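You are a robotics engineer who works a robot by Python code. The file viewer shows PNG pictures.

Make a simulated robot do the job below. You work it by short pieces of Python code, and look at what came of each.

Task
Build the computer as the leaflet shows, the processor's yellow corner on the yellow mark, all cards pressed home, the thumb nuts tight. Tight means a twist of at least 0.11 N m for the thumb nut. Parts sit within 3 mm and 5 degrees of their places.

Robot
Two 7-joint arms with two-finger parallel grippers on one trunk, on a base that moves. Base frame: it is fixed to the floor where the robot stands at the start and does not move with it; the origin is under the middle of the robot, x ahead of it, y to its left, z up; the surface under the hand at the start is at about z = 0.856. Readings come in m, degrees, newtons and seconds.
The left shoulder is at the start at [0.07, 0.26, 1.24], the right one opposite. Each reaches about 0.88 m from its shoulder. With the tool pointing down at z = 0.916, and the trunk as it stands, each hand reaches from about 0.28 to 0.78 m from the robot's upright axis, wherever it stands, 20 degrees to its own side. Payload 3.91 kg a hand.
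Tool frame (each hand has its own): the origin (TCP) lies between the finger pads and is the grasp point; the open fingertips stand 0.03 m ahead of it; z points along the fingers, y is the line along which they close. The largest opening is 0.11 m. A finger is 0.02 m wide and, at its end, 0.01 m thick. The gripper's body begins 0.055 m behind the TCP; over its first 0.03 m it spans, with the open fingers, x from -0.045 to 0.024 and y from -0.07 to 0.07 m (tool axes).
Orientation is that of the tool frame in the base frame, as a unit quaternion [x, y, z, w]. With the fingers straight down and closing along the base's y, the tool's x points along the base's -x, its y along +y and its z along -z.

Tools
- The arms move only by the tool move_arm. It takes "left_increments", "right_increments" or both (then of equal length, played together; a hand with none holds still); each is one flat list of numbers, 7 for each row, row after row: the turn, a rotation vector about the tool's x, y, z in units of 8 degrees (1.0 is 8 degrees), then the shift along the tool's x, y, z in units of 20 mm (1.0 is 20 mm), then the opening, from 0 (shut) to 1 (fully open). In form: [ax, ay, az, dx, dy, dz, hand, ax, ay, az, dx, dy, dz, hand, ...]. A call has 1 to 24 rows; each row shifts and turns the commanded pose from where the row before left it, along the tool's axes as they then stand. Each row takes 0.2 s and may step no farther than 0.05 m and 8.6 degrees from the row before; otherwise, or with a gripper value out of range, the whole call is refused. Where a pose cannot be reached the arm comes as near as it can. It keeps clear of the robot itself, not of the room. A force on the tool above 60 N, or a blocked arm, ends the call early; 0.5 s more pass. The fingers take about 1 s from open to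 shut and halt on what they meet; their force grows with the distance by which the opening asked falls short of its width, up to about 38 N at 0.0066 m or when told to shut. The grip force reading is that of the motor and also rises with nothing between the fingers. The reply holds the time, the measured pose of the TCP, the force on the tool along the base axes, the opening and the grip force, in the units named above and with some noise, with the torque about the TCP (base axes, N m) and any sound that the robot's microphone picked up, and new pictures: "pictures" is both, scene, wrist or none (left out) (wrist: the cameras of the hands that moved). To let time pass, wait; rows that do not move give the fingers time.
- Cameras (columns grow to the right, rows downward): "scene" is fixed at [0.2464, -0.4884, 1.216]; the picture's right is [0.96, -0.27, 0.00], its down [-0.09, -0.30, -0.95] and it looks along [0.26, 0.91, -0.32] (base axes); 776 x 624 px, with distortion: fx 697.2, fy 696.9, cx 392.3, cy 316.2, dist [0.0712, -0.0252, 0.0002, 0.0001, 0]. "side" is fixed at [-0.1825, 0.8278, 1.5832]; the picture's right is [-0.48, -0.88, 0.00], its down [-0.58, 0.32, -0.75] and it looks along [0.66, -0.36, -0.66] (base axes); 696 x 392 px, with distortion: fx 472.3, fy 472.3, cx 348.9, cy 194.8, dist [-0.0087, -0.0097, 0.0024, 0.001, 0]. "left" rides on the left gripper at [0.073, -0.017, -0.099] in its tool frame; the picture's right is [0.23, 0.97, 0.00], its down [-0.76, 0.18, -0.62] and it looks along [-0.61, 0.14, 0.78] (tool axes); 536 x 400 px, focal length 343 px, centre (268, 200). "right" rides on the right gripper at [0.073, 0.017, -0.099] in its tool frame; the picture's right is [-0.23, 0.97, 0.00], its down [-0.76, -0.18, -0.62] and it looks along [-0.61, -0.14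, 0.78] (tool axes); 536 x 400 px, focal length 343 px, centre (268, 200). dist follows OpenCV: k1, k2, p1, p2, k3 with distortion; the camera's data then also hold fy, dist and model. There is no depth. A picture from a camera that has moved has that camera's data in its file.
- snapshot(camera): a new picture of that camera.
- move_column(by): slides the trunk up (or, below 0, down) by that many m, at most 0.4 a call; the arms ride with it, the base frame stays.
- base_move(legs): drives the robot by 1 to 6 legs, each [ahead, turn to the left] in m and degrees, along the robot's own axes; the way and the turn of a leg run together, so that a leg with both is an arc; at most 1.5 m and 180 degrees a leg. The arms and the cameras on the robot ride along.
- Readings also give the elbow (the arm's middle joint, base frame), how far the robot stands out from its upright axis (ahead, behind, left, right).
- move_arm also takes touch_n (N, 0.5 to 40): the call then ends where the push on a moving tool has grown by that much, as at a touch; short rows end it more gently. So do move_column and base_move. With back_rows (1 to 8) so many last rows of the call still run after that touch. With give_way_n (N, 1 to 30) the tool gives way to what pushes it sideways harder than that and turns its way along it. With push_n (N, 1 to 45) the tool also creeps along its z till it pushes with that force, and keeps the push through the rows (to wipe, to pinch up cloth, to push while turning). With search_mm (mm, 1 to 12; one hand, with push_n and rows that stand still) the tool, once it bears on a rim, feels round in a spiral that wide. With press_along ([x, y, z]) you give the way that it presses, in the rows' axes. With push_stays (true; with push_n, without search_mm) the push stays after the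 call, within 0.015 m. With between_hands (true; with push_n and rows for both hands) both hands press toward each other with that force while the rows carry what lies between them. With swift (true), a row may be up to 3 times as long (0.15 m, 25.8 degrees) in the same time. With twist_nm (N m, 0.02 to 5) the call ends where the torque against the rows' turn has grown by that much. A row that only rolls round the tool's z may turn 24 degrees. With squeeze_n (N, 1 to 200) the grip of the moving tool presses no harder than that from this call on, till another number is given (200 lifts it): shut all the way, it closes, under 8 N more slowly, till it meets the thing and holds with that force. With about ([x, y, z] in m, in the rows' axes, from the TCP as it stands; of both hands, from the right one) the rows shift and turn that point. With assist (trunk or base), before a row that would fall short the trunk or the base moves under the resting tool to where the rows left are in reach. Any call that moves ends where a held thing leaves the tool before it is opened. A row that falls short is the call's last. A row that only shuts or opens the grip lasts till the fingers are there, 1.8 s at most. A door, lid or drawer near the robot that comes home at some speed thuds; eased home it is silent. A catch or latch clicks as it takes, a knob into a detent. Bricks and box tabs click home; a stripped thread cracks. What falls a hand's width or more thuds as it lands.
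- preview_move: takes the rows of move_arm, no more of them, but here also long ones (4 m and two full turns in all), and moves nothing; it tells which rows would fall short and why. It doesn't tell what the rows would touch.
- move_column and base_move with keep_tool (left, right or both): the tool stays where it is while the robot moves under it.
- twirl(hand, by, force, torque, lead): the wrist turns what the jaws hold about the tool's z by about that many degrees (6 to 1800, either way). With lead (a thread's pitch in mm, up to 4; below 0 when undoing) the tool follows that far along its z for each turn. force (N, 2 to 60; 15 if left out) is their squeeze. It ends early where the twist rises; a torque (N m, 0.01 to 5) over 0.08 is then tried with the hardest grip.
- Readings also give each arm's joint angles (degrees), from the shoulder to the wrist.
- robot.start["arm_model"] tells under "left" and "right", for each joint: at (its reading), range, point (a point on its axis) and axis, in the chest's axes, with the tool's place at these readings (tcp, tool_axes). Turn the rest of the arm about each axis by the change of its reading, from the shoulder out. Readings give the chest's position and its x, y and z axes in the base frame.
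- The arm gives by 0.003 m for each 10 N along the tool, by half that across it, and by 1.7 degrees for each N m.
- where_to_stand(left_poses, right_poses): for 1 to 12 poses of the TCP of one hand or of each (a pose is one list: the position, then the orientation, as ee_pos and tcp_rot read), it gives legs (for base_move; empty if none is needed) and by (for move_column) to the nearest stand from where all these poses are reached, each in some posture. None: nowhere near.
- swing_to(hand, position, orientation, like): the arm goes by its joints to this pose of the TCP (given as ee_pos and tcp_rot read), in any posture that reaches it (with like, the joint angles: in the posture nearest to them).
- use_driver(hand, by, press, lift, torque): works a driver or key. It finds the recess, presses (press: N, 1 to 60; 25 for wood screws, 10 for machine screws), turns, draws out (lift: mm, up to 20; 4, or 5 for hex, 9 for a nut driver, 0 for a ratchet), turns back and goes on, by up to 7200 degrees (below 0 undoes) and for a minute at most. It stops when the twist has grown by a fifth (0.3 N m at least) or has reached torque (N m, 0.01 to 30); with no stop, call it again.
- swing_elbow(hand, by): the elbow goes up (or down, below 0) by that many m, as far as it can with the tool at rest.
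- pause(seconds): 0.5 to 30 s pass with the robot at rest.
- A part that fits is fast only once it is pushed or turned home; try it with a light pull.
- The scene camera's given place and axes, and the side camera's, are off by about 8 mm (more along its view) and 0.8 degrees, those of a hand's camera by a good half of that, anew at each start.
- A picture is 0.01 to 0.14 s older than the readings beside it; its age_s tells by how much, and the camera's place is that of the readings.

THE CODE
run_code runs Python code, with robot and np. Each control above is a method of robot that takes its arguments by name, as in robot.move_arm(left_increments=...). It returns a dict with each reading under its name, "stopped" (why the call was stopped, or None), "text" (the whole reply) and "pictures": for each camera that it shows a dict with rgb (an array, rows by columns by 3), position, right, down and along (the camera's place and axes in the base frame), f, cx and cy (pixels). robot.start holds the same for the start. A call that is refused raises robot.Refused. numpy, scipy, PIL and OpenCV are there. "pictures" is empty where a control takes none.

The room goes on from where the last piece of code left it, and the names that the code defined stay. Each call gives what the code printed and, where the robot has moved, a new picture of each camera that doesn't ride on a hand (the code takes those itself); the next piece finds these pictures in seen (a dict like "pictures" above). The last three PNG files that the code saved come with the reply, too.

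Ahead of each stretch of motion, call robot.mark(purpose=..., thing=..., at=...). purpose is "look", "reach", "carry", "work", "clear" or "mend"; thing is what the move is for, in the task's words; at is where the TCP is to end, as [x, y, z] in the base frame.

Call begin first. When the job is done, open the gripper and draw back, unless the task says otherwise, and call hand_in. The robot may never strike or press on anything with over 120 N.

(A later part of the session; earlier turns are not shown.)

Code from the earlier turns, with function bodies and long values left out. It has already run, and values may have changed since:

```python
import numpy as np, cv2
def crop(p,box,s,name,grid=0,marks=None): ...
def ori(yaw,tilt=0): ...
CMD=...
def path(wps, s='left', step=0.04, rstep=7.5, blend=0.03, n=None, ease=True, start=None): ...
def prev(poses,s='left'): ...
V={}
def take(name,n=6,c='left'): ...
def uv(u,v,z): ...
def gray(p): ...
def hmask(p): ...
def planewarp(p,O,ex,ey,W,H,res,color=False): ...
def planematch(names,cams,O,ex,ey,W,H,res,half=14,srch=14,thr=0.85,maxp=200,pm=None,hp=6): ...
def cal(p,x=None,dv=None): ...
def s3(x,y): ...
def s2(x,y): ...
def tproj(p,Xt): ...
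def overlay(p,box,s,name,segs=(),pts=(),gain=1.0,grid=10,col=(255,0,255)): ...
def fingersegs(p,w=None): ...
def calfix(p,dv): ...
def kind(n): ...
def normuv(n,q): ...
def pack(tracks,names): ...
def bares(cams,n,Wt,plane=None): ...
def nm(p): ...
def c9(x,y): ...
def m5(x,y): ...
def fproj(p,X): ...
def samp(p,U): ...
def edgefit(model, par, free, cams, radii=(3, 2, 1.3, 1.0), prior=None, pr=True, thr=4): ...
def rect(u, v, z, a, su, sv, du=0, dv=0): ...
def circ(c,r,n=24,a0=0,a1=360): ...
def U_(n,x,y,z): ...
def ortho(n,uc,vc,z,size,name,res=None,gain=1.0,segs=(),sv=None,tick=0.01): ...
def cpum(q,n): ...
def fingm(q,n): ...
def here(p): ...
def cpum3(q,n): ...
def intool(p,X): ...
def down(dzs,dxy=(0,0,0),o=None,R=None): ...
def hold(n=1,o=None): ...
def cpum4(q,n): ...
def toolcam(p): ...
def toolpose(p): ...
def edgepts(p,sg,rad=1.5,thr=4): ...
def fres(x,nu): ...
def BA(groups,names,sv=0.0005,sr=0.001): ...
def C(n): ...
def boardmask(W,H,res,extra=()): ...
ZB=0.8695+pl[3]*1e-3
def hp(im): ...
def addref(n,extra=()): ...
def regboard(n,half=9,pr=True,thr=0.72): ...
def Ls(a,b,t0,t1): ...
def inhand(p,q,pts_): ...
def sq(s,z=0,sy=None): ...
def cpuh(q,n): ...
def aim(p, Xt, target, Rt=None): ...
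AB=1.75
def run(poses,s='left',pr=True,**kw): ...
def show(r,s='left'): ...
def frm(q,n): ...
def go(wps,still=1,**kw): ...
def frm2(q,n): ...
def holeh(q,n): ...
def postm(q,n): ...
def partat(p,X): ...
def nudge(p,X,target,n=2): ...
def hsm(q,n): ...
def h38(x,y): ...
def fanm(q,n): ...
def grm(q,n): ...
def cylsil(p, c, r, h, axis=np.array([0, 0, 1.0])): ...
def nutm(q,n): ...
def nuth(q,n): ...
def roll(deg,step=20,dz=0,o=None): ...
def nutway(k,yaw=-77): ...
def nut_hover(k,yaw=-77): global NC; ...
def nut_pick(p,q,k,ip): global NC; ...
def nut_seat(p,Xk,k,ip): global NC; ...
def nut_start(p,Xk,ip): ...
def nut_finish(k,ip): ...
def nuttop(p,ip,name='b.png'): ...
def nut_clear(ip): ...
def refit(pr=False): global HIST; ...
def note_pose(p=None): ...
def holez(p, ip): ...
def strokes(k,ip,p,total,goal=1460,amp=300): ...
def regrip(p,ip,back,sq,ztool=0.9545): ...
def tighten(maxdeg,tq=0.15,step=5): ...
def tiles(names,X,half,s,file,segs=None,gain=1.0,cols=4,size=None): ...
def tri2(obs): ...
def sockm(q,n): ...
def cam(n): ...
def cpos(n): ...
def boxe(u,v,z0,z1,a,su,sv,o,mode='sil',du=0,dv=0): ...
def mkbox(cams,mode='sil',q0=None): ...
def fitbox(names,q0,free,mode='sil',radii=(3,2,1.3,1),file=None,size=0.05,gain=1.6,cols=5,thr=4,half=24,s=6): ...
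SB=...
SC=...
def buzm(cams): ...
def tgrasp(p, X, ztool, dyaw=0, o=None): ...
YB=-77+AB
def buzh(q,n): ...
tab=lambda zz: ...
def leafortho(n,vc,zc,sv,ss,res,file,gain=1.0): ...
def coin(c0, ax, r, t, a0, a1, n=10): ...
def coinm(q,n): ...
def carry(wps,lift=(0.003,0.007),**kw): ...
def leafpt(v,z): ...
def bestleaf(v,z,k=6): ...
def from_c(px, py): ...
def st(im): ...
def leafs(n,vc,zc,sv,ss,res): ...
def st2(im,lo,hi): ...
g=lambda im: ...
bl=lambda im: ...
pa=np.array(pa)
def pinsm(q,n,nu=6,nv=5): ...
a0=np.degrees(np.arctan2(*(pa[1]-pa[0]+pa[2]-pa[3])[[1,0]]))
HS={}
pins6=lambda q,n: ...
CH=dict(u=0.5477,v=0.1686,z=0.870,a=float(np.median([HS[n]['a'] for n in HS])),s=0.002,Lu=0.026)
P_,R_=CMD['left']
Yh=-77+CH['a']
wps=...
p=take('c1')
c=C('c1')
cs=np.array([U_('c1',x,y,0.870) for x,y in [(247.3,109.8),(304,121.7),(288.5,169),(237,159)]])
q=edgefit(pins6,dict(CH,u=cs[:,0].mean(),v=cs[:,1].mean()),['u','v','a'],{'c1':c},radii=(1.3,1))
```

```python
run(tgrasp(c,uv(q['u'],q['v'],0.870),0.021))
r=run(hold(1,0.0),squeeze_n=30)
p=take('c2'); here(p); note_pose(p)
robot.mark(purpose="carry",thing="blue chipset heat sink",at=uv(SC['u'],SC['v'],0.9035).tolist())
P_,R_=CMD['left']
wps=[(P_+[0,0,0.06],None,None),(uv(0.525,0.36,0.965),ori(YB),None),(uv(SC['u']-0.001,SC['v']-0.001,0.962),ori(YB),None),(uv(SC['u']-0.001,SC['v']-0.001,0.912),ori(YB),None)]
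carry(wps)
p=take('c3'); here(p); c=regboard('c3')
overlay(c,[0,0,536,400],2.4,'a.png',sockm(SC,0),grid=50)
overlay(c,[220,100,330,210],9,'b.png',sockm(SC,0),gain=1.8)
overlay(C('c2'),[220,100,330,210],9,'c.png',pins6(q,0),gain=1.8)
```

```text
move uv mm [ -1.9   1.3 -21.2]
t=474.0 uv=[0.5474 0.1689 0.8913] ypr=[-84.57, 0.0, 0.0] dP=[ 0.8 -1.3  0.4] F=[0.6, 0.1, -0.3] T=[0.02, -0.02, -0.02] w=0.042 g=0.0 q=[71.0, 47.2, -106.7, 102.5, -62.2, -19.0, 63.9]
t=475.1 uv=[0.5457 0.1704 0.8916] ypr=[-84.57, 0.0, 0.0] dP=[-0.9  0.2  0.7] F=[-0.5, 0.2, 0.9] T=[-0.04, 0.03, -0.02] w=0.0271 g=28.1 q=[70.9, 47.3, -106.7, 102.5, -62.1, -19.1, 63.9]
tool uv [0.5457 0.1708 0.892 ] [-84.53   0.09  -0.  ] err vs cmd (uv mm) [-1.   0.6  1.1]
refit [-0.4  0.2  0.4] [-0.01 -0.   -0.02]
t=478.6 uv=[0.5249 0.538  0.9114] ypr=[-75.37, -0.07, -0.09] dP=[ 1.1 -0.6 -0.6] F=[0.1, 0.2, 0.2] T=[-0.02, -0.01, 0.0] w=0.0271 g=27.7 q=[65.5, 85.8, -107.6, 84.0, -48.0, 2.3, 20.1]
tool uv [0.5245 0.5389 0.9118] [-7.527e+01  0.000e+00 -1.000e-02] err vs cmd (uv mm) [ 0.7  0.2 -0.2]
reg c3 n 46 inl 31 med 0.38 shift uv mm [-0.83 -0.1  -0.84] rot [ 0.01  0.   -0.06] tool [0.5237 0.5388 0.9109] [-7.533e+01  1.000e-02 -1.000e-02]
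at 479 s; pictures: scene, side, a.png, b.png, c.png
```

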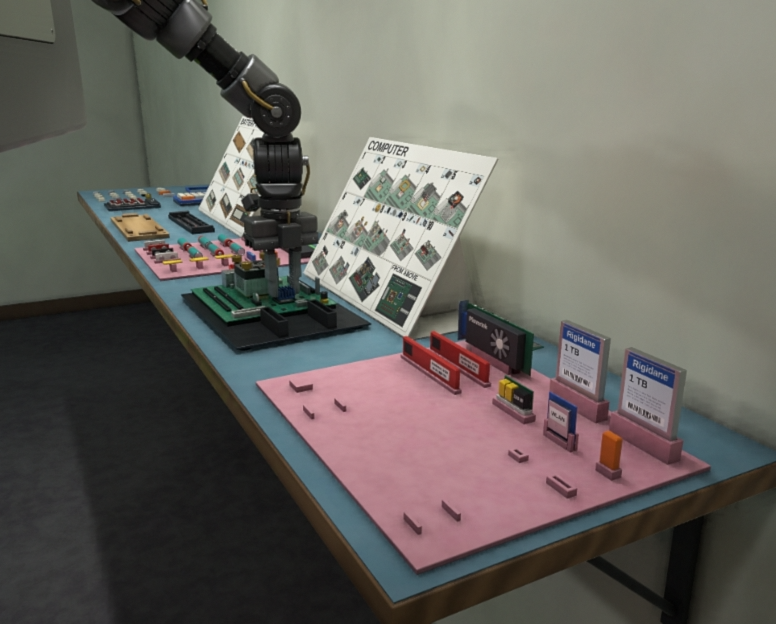

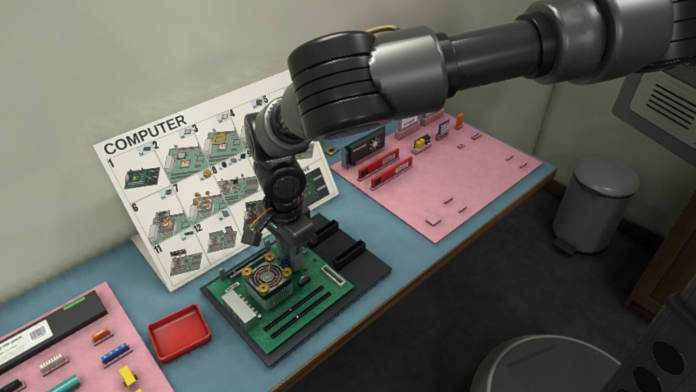

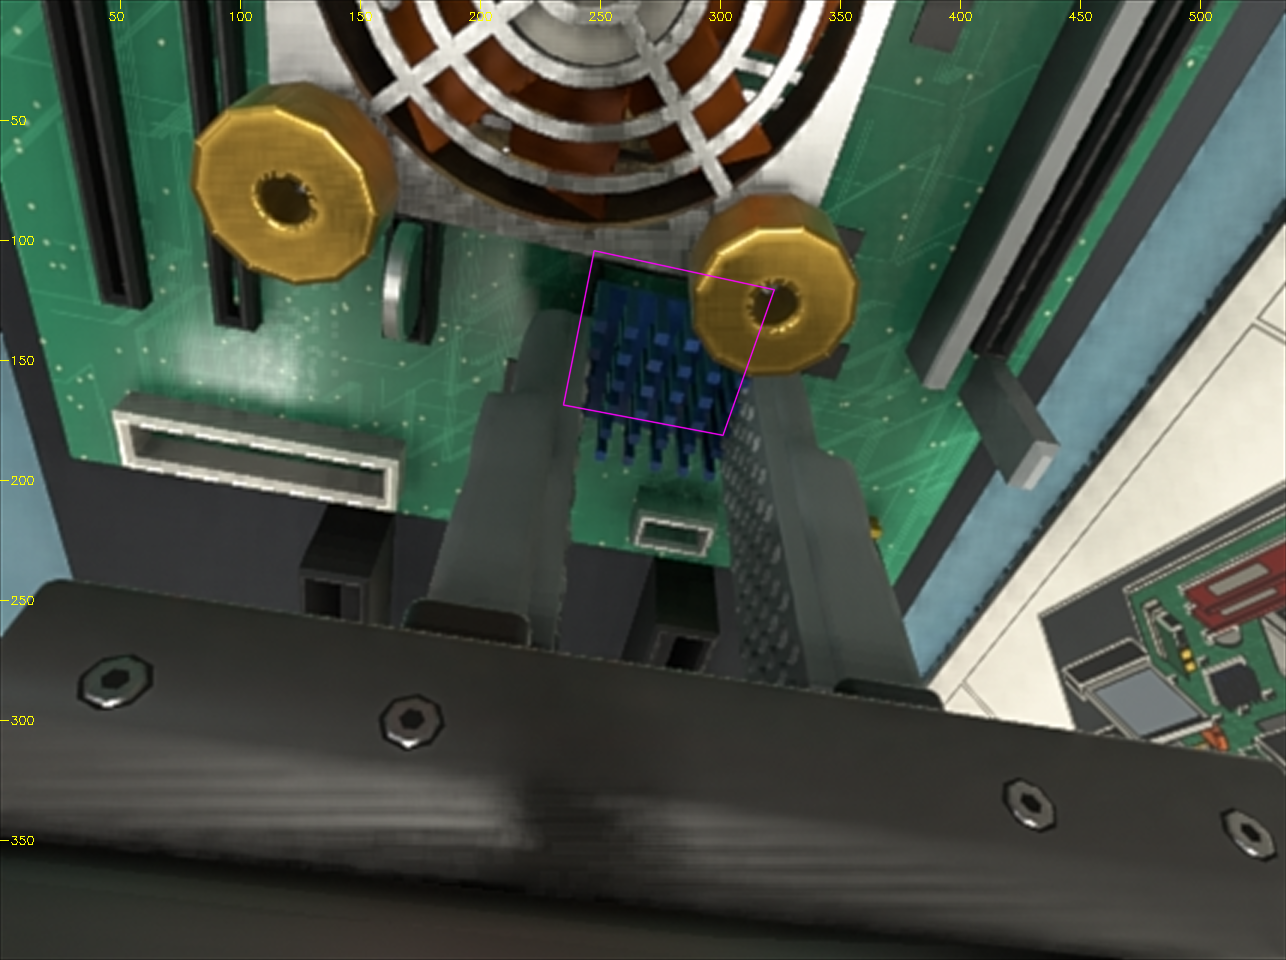

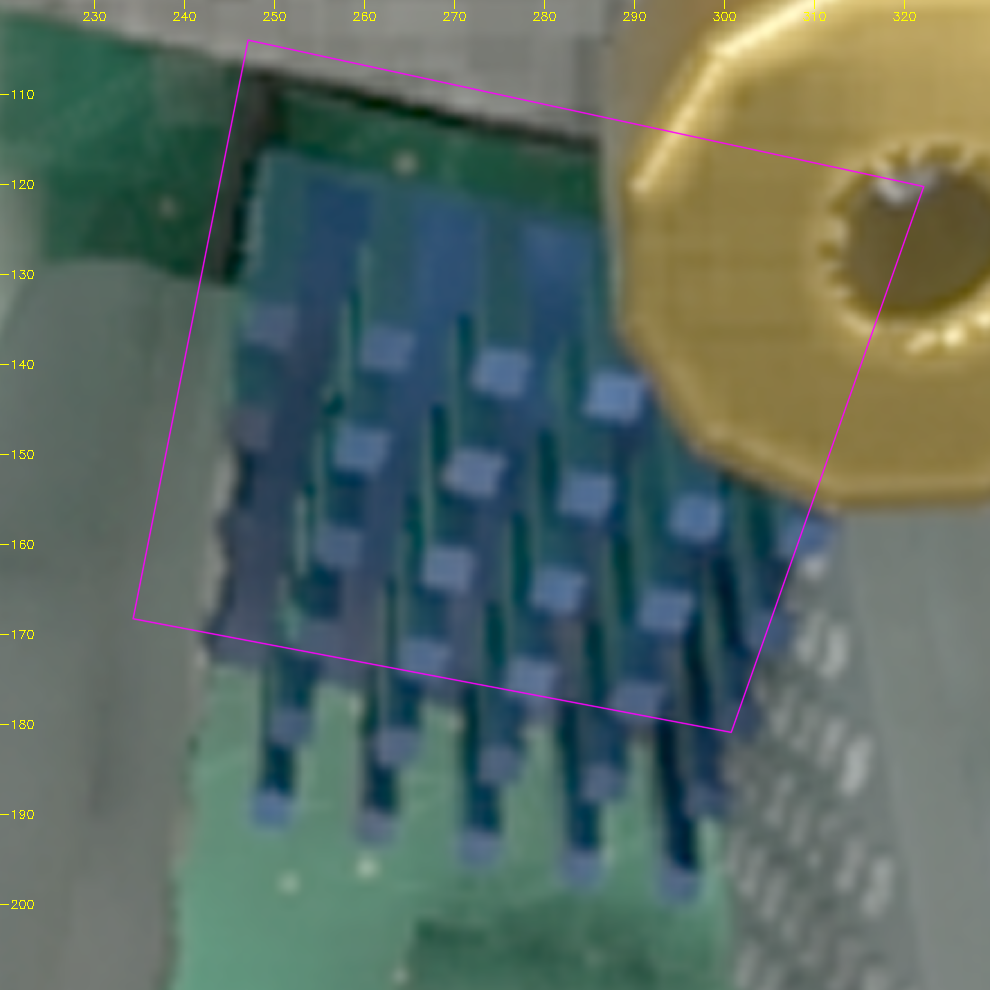

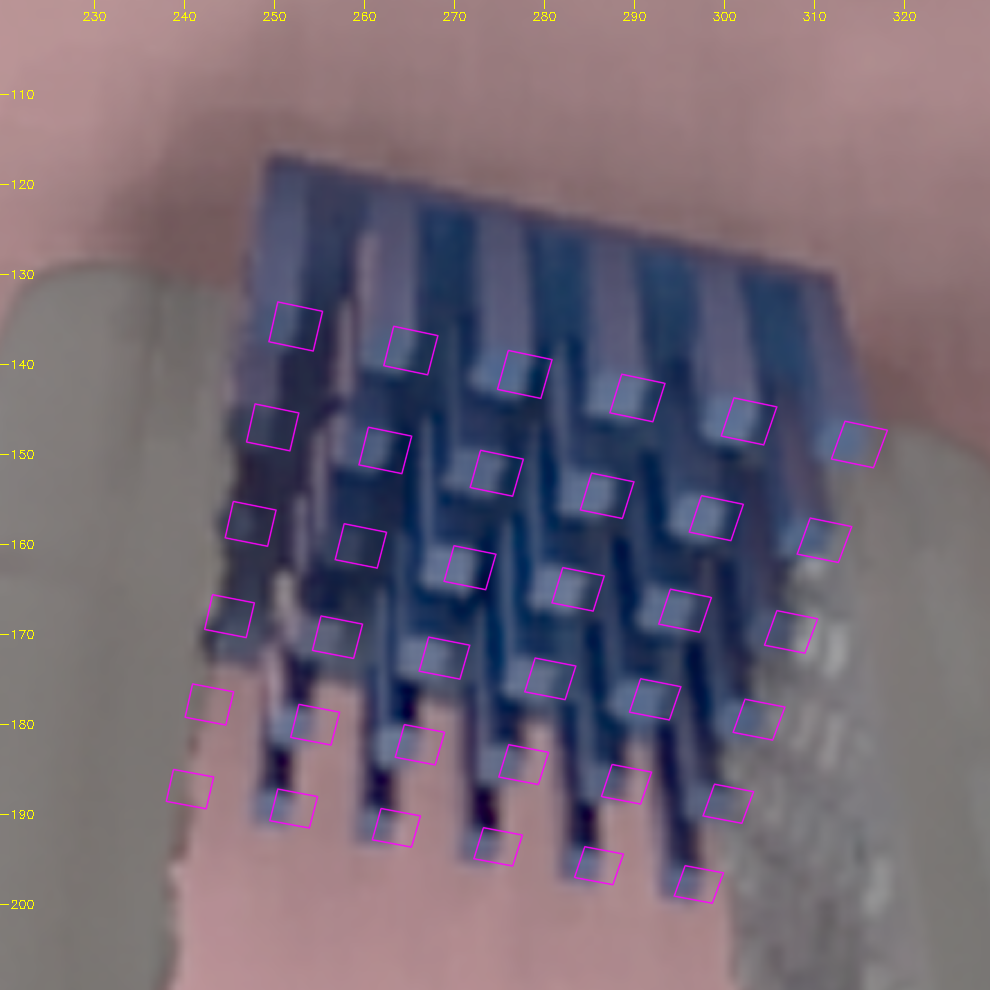

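```python
def hrect(p,q,sx,sy,dx=0,dy=0,dz=0):
    return inhand(p,q,np.array([[-1,-1,0],[1,-1,0],[1,1,0],[-1,1,0],[-1,-1,0]])*[sx/2,sy/2,0]+[dx,dy,dz])
cams={'c2':C('c2'),'c3':C('c3')}
def pinh(q,n):
    out=[hrect(cams[n],q,0.002,0.002,(i/5-.5)*0.026,(j/5-.5)*0.026) for i in range(6) for j in range(1,6) if n=='c2' or not(i>=4 and j>=4)]
    b=hrect(cams[n],q,0.028,0.028,0,0,0.014)
    return out+[[b[1],b[1]+(b[2]-b[1])*(1 if n=='c2' else 0.55)]]
qh=edgefit(pinh,dict(x=-0.0003,y=0.0002,z=0.0218,a=0),['x','y','z','a'],cams,radii=(1.5,1.2,1),thr=3)
XB=np.array([qh['x'],qh['y'],qh['z']+0.014]); c=cams['c3']
d=np.array([SC['u'],SC['v']])-partat(c,XB)[:2]; print(XB,d*1e3,partat(c,XB))
overlay(c,[220,100,330,210],9,'b.png',pinh(qh,'c3')+[rect(SC['u'],SC['v'],ZB,AB,0.0291,0.0291)],gain=1.8)
```

```text
{'x': 0.001, 'y': -0.0001, 'z': 0.0198, 'a': 0.3} n 430 med 0.26
[ 0.0009576  -0.00014611  0.03378582] [ 1.29890295 -0.05530815] [0.52347891 0.53972121 0.87714516]
at 479 s; pictures: b.png
```

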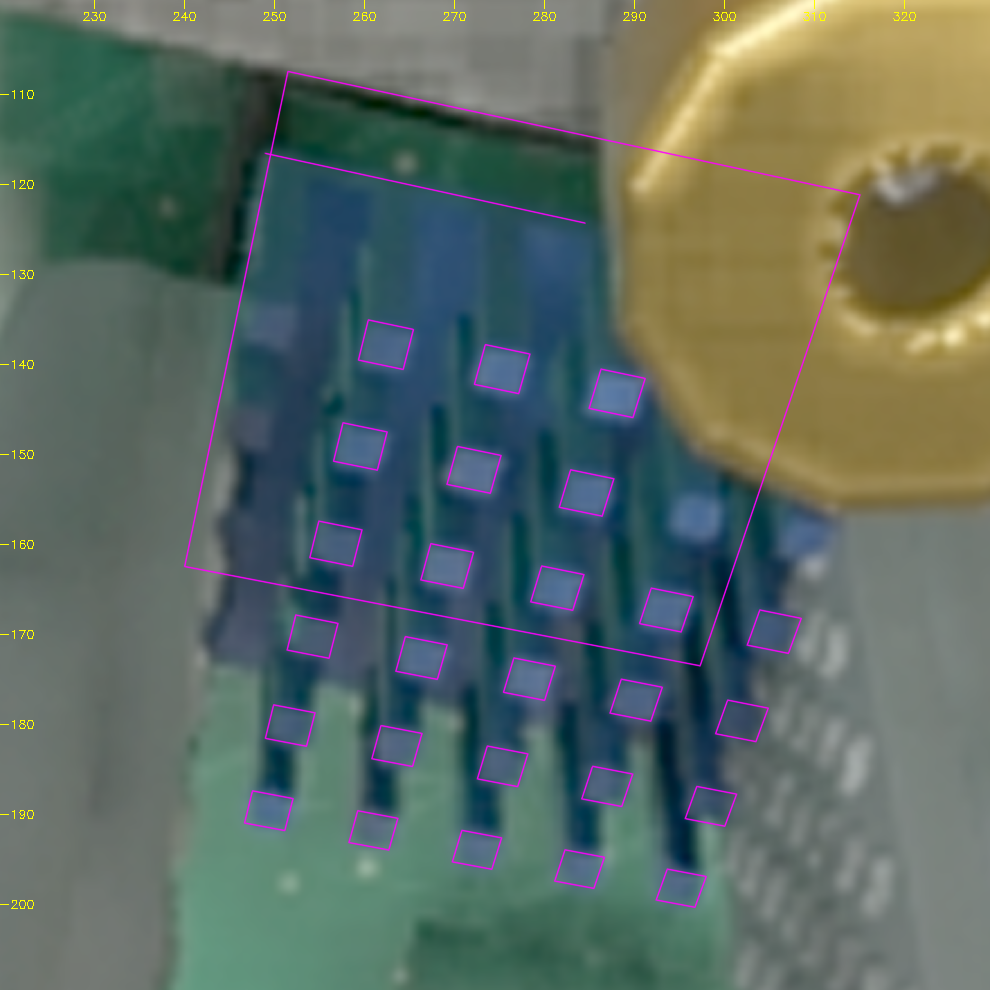

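```python
qh=edgefit(pinh,dict(qh,x=0.0002,z=0.0212),['x','y','a'],cams,radii=(1.5,1.2,1),thr=3)
XB=np.array([qh['x'],qh['y'],qh['z']+0.014]); d=np.array([SC['u'],SC['v']])-partat(c,XB)[:2]; print(XB,d*1e3,partat(c,XB))
note_pose(V['c3']); zc0=CMD['left'][0][2]
r=run(down([0.0005,0.0015,0.0015,0.001,0.001,0.001,0.001,0.001,0.001,0.001,0.001],dxy=uv(d[0],d[1],0)),touch_n=6)
p=take('c4'); here(p); c=regboard('c4'); print('bottom at',partat(c,XB), 'target',SC['u'],SC['v'],'cmd drop',zc0-CMD['left'][0][2])
overlay(c,[220,100,330,210],9,'b.png',[rect(SC['u'],SC['v'],ZB,AB,0.0291,0.0291)],gain=1.8)
take('scene_c4',6,'scene'); crop(V['scene_c4'],[240,250,330,330],10,'c.png',10)
```

```text
{'x': 0.0, 'y': 0.0001, 'a': 0.28} n 414 med 0.24
[4.14377306e-05 1.09483404e-04 3.52000000e-02] [1.01684139 0.85276081] [0.52376097 0.53881315 0.87573079]
refit [ 0.3  0.  -0.1] [-0.01  0.   -0.02]
t=481.1 uv=[0.5255 0.5379 0.9048] ypr=[-75.37, -0.07, -0.09] dP=[ 0.4 -1.7  0. ] F=[0.0, -1.3, 0.9] T=[-0.01, -0.01, 0.0] w=0.0271 g=27.7 q=[64.7, 84.7, -108.8, 82.5, -45.9, 2.9, 20.2]
   > heard: snap
   > stopped in row 10 (left hand): the force on the tool changed by as much as was asked; the commanded pose now lies on the row's line, as far along as the tool got
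tool uv [0.5254 0.5386 0.9052] [-7.528e+01  4.000e-02 -1.000e-02] err vs cmd (uv mm) [ 0.4 -0.9  0.4]
reg c4 n 44 inl 33 med 0.33 shift uv mm [-0.56  0.66 -0.28] rot [ 0.01 -0.01 -0.05] tool [0.5249 0.5393 0.905 ] [-7.532e+01  4.000e-02 -0.000e+00]
bottom at [0.52498392 0.5393686  0.86976144] target 0.524777812004404 0.5396659067983992 cmd drop 0.007124680295839236
at 481 s; pictures: scene, side, b.png, c.png
```

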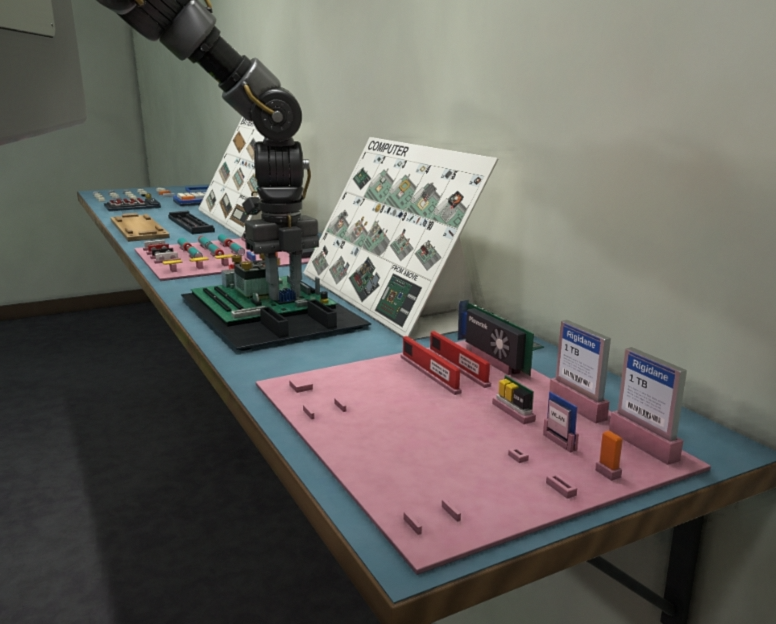

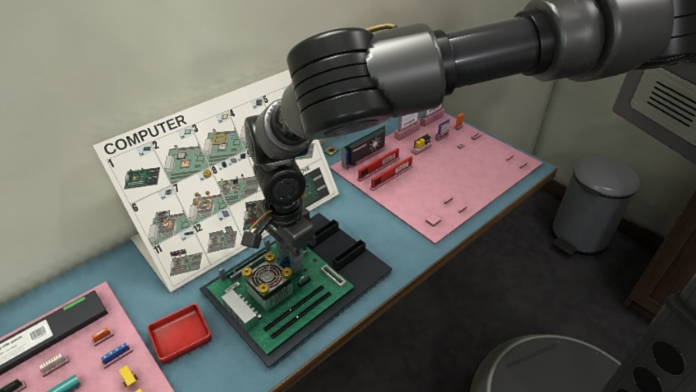

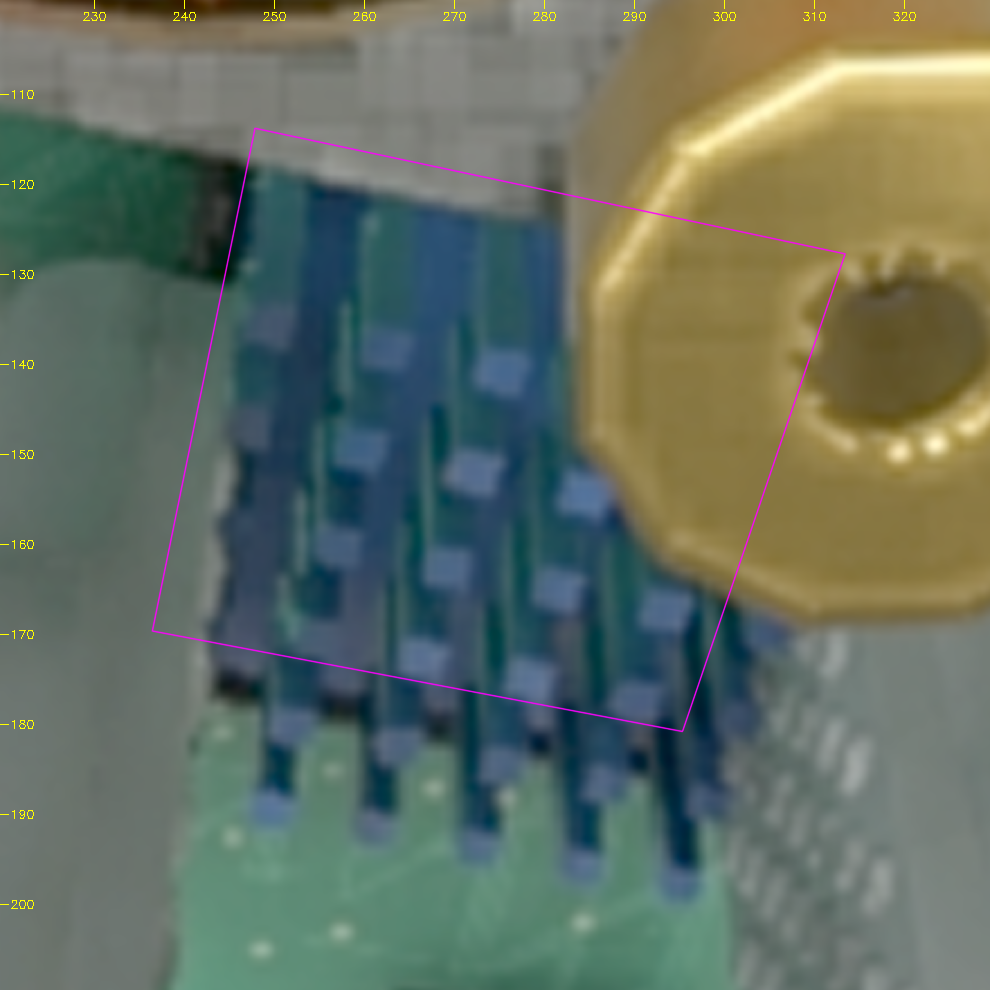

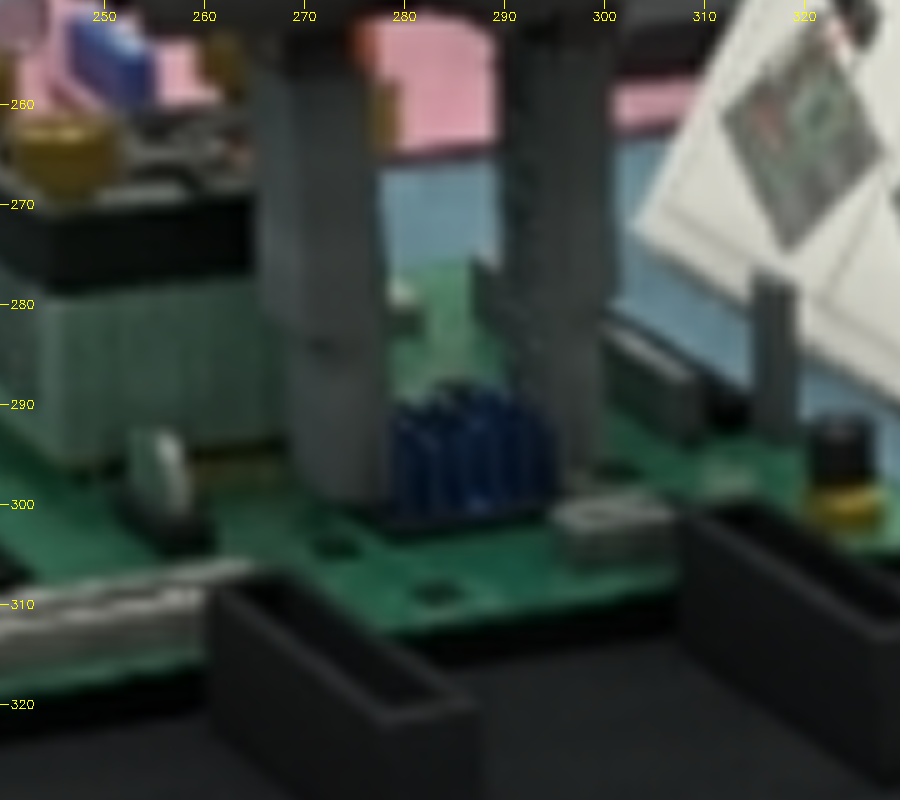

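```python
vs3=['L0','b1','b2','b6','g6','k3','kB3','kC3','kD3','kD8','k8','kB8','kC8','t3','c3','c4','z3','f3','k7','kC72']
tiles(vs3,uv(0.449,0.496,0.873),24,6,'a.png',cols=5,gain=1.0,size=0.085)
vb=['m2','f1','k1','kB1','kC1','kC2','kD1','n1','n2','h1','z1','c1','R0','high','scene_s8','g1']
tiles(vb,uv(0.625,0.048,0.872),24,7,'b.png',cols=4,gain=1.5,size=0.085)
```

```text
at 481 s; pictures: a.png, b.png
```

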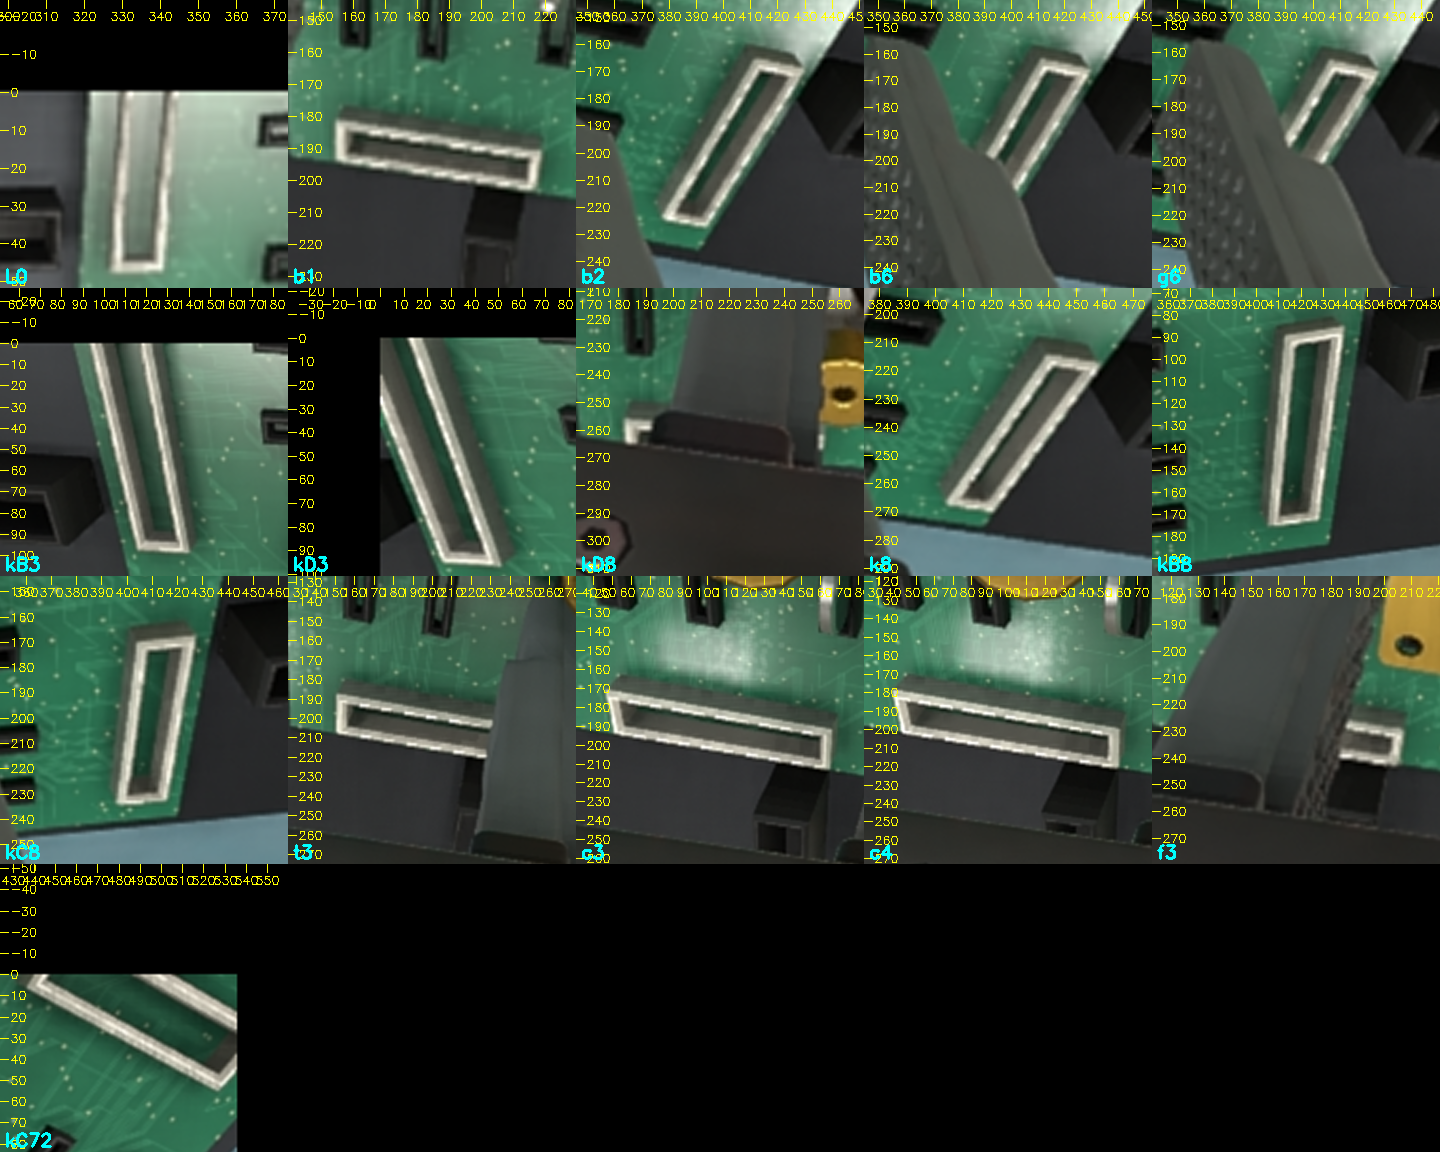

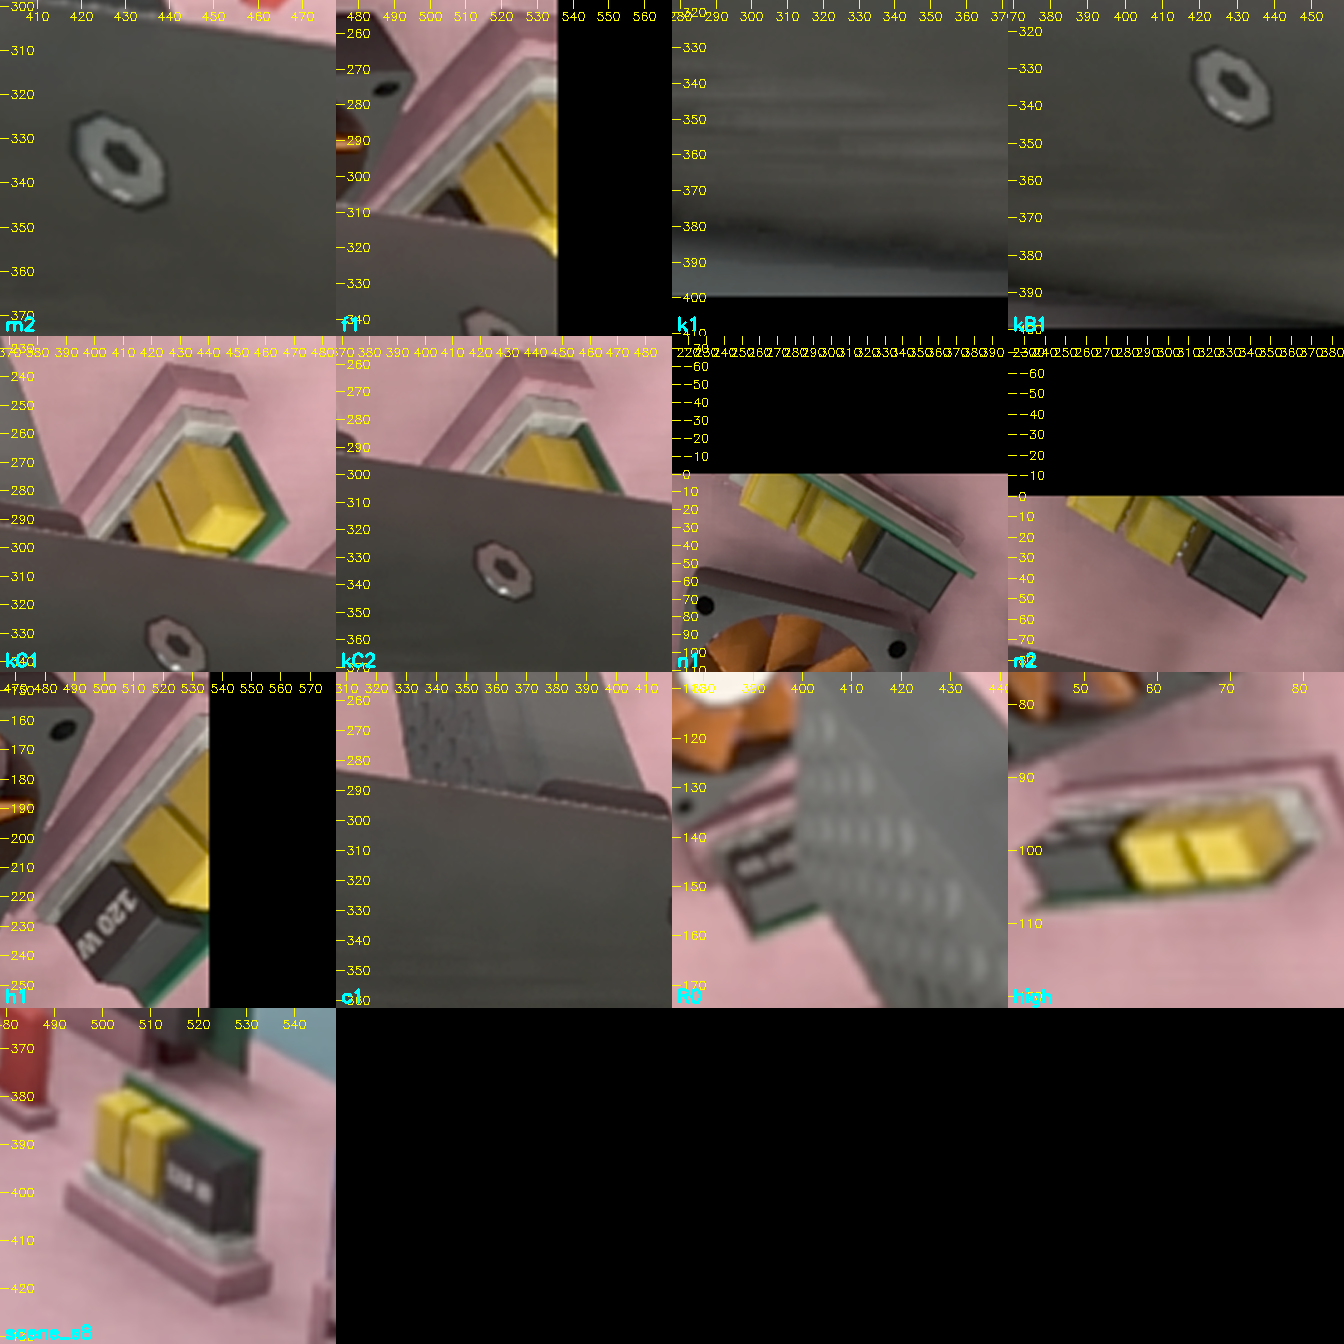

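```python
vv=['b1','b2','k8','kB8','kC8','c3','c4','kB3']
print(tri2([('b1',186.5,192),('b2',404.5,195.5),('kB8',418,130),('kC8',412,200),('c3',107,192)]))
SV=fitbox(vv,dict(u=0.449,v=0.4945,z0=ZB,z=0.8765,a=AB,su=0.057,sv=0.0145),['u','v','z','su','sv'],mode='top',file='a.png',size=0.085,gain=1.0,cols=4,half=24,s=7)
SVi=edgefit(sockm,dict(SV,z=SV['z']-0.001,su=SV['su']-0.005,sv=SV['sv']-0.005),['u','v','z','su','sv'],{n:C(n) for n in vv},radii=(1.5,1))
crop(V['scene_s8'],[485,365,545,430],16,'b.png',10)
overlay(C('z1'),[400,0,536,80],8,'c.png',gain=1.6)
```

```text
[0.4502 0.494  0.8729] [('b1', [0.5, -0.4]), ('b2', [-1.8, 0.8]), ('kB8', [3.8, 1.2]), ('kC8', [-0.8, 0.1]), ('c3', [3.1, -0.6])]
[0.45024806 0.49396572 0.87294536]
{'u': 0.4502, 'v': 0.4945, 'z': 0.8765, 'su': 0.0563, 'sv': 0.0112} n 735 med 0.13
{'u': 0.4502, 'v': 0.4946, 'z': 0.8755, 'su': 0.0503, 'sv': 0.0065} n 574 med 0.14
at 481 s; pictures: a.png, b.png, c.png
```

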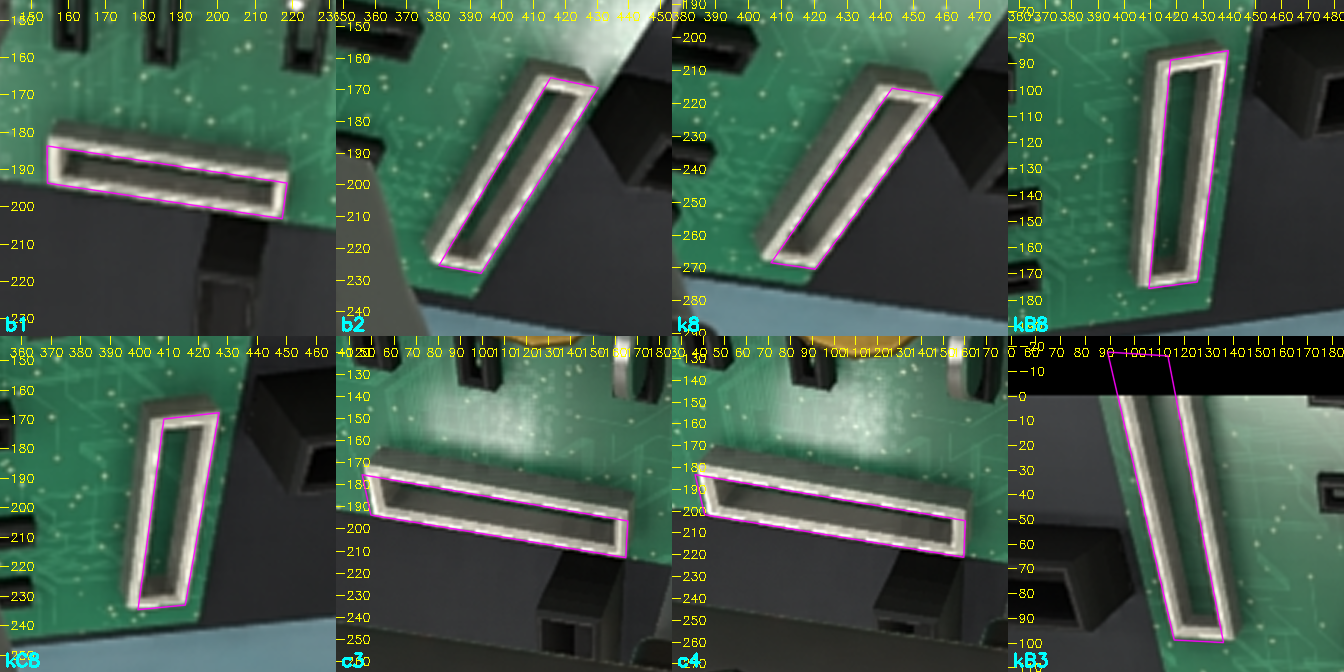

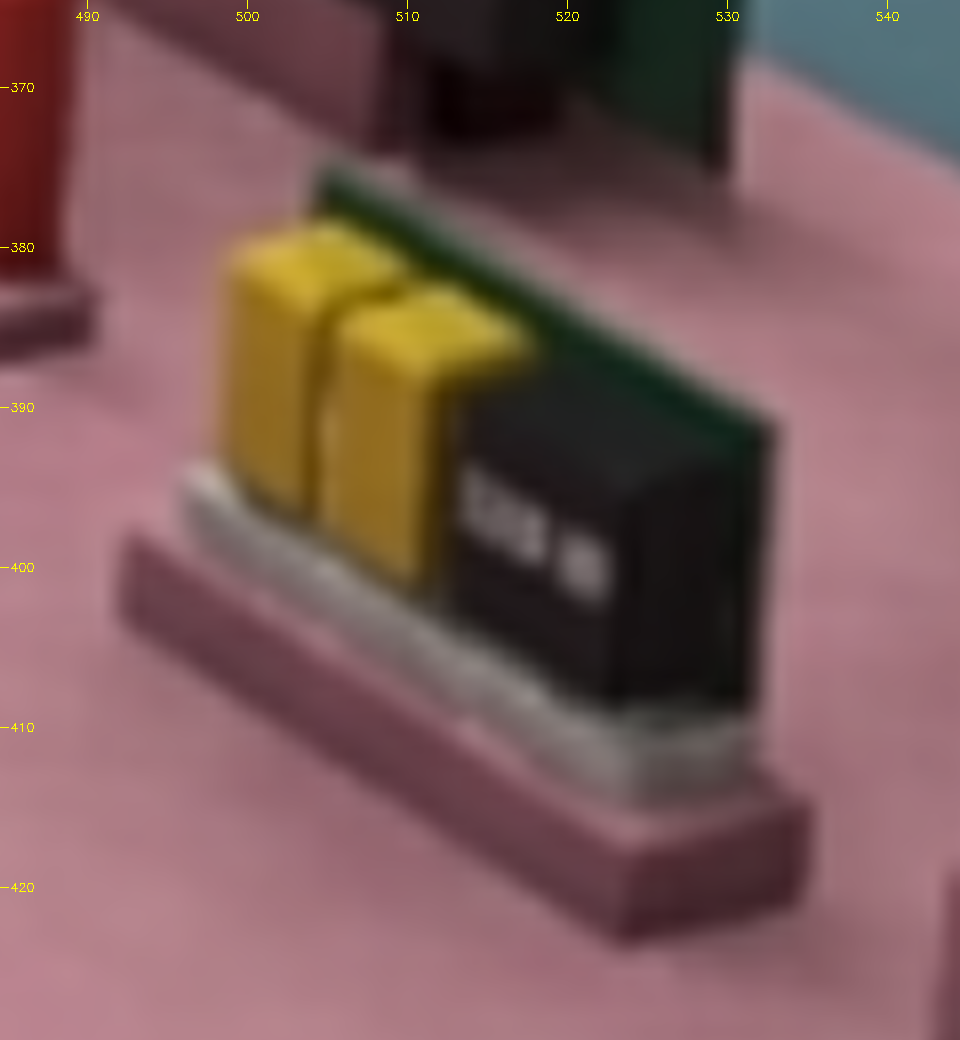

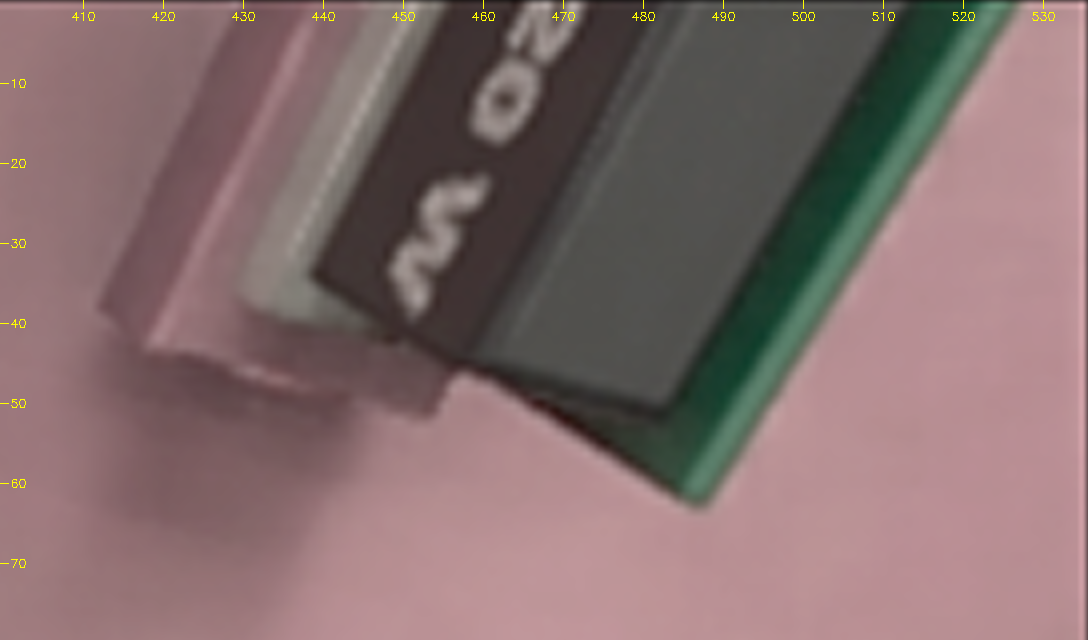

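```python
SV=fitbox(vv,dict(u=0.4502,v=0.4956,z0=ZB,z=0.8765,a=AB,su=0.0563,sv=0.0133),['u','v','z','su','sv'],mode='top',radii=(1.3,1))
SVi=edgefit(sockm,dict(SV,z=SV['z']-0.001,su=SV['su']-0.005,sv=SV['sv']-0.005),['u','v','z','su','sv'],{n:C(n) for n in vv},radii=(1.3,1))
tiles(['b2','kB8','kC8','c3'],uv(SV['u'],SV['v'],0.874),30,10,'a.png',cols=2,size=0.07,segs=lambda n:sockm(SV,n)+sockm(SVi,n))
# the regulator on the mat
print('PCB top right end',tri2([('z1',487,62),('n1',366,56),('scene_s8',532.3,391),('h1',515.5,257)]))
print('PCB top left end',tri2([('kC1',467,290),('scene_s8',505,375.3),('high',81,101)]))
qH=fitbox(['z1','h1','kC1','scene_s8'],dict(u=0.6245,v=0.047,z0=0.856,z=0.8635,a=0,su=0.016,sv=0.060),['u','v','z','su','sv'],mode='all',file='b.png',size=0.085,gain=1.2,cols=2,half=30,s=10)
```

```text
{'u': 0.4505, 'v': 0.4961, 'z': 0.877, 'su': 0.0563, 'sv': 0.0136} n 746 med 0.27
{'u': 0.4503, 'v': 0.4957, 'z': 0.8759, 'su': 0.0502, 'sv': 0.0082} n 644 med 0.17
[0.6277 0.0222 0.891 ] [('z1', [-0.9, -5.2]), ('n1', [7.7, 0.6]), ('scene_s8', [-0.5, -0.6]), ('h1', [-0.0, -1.1])]
PCB top right end [0.62766706 0.02218808 0.89096085]
[0.6279 0.0758 0.8887] [('kC1', [0.8, -9.4]), ('scene_s8', [-2.3, 0.0]), ('high', [-3.8, 2.7])]
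PCB top left end [0.62794419 0.07579871 0.88869151]
{'u': 0.6229, 'v': 0.0467, 'z': 0.8659, 'su': 0.0168, 'sv': 0.059} n 328 med 0.33
at 481 s; pictures: a.png, b.png
```

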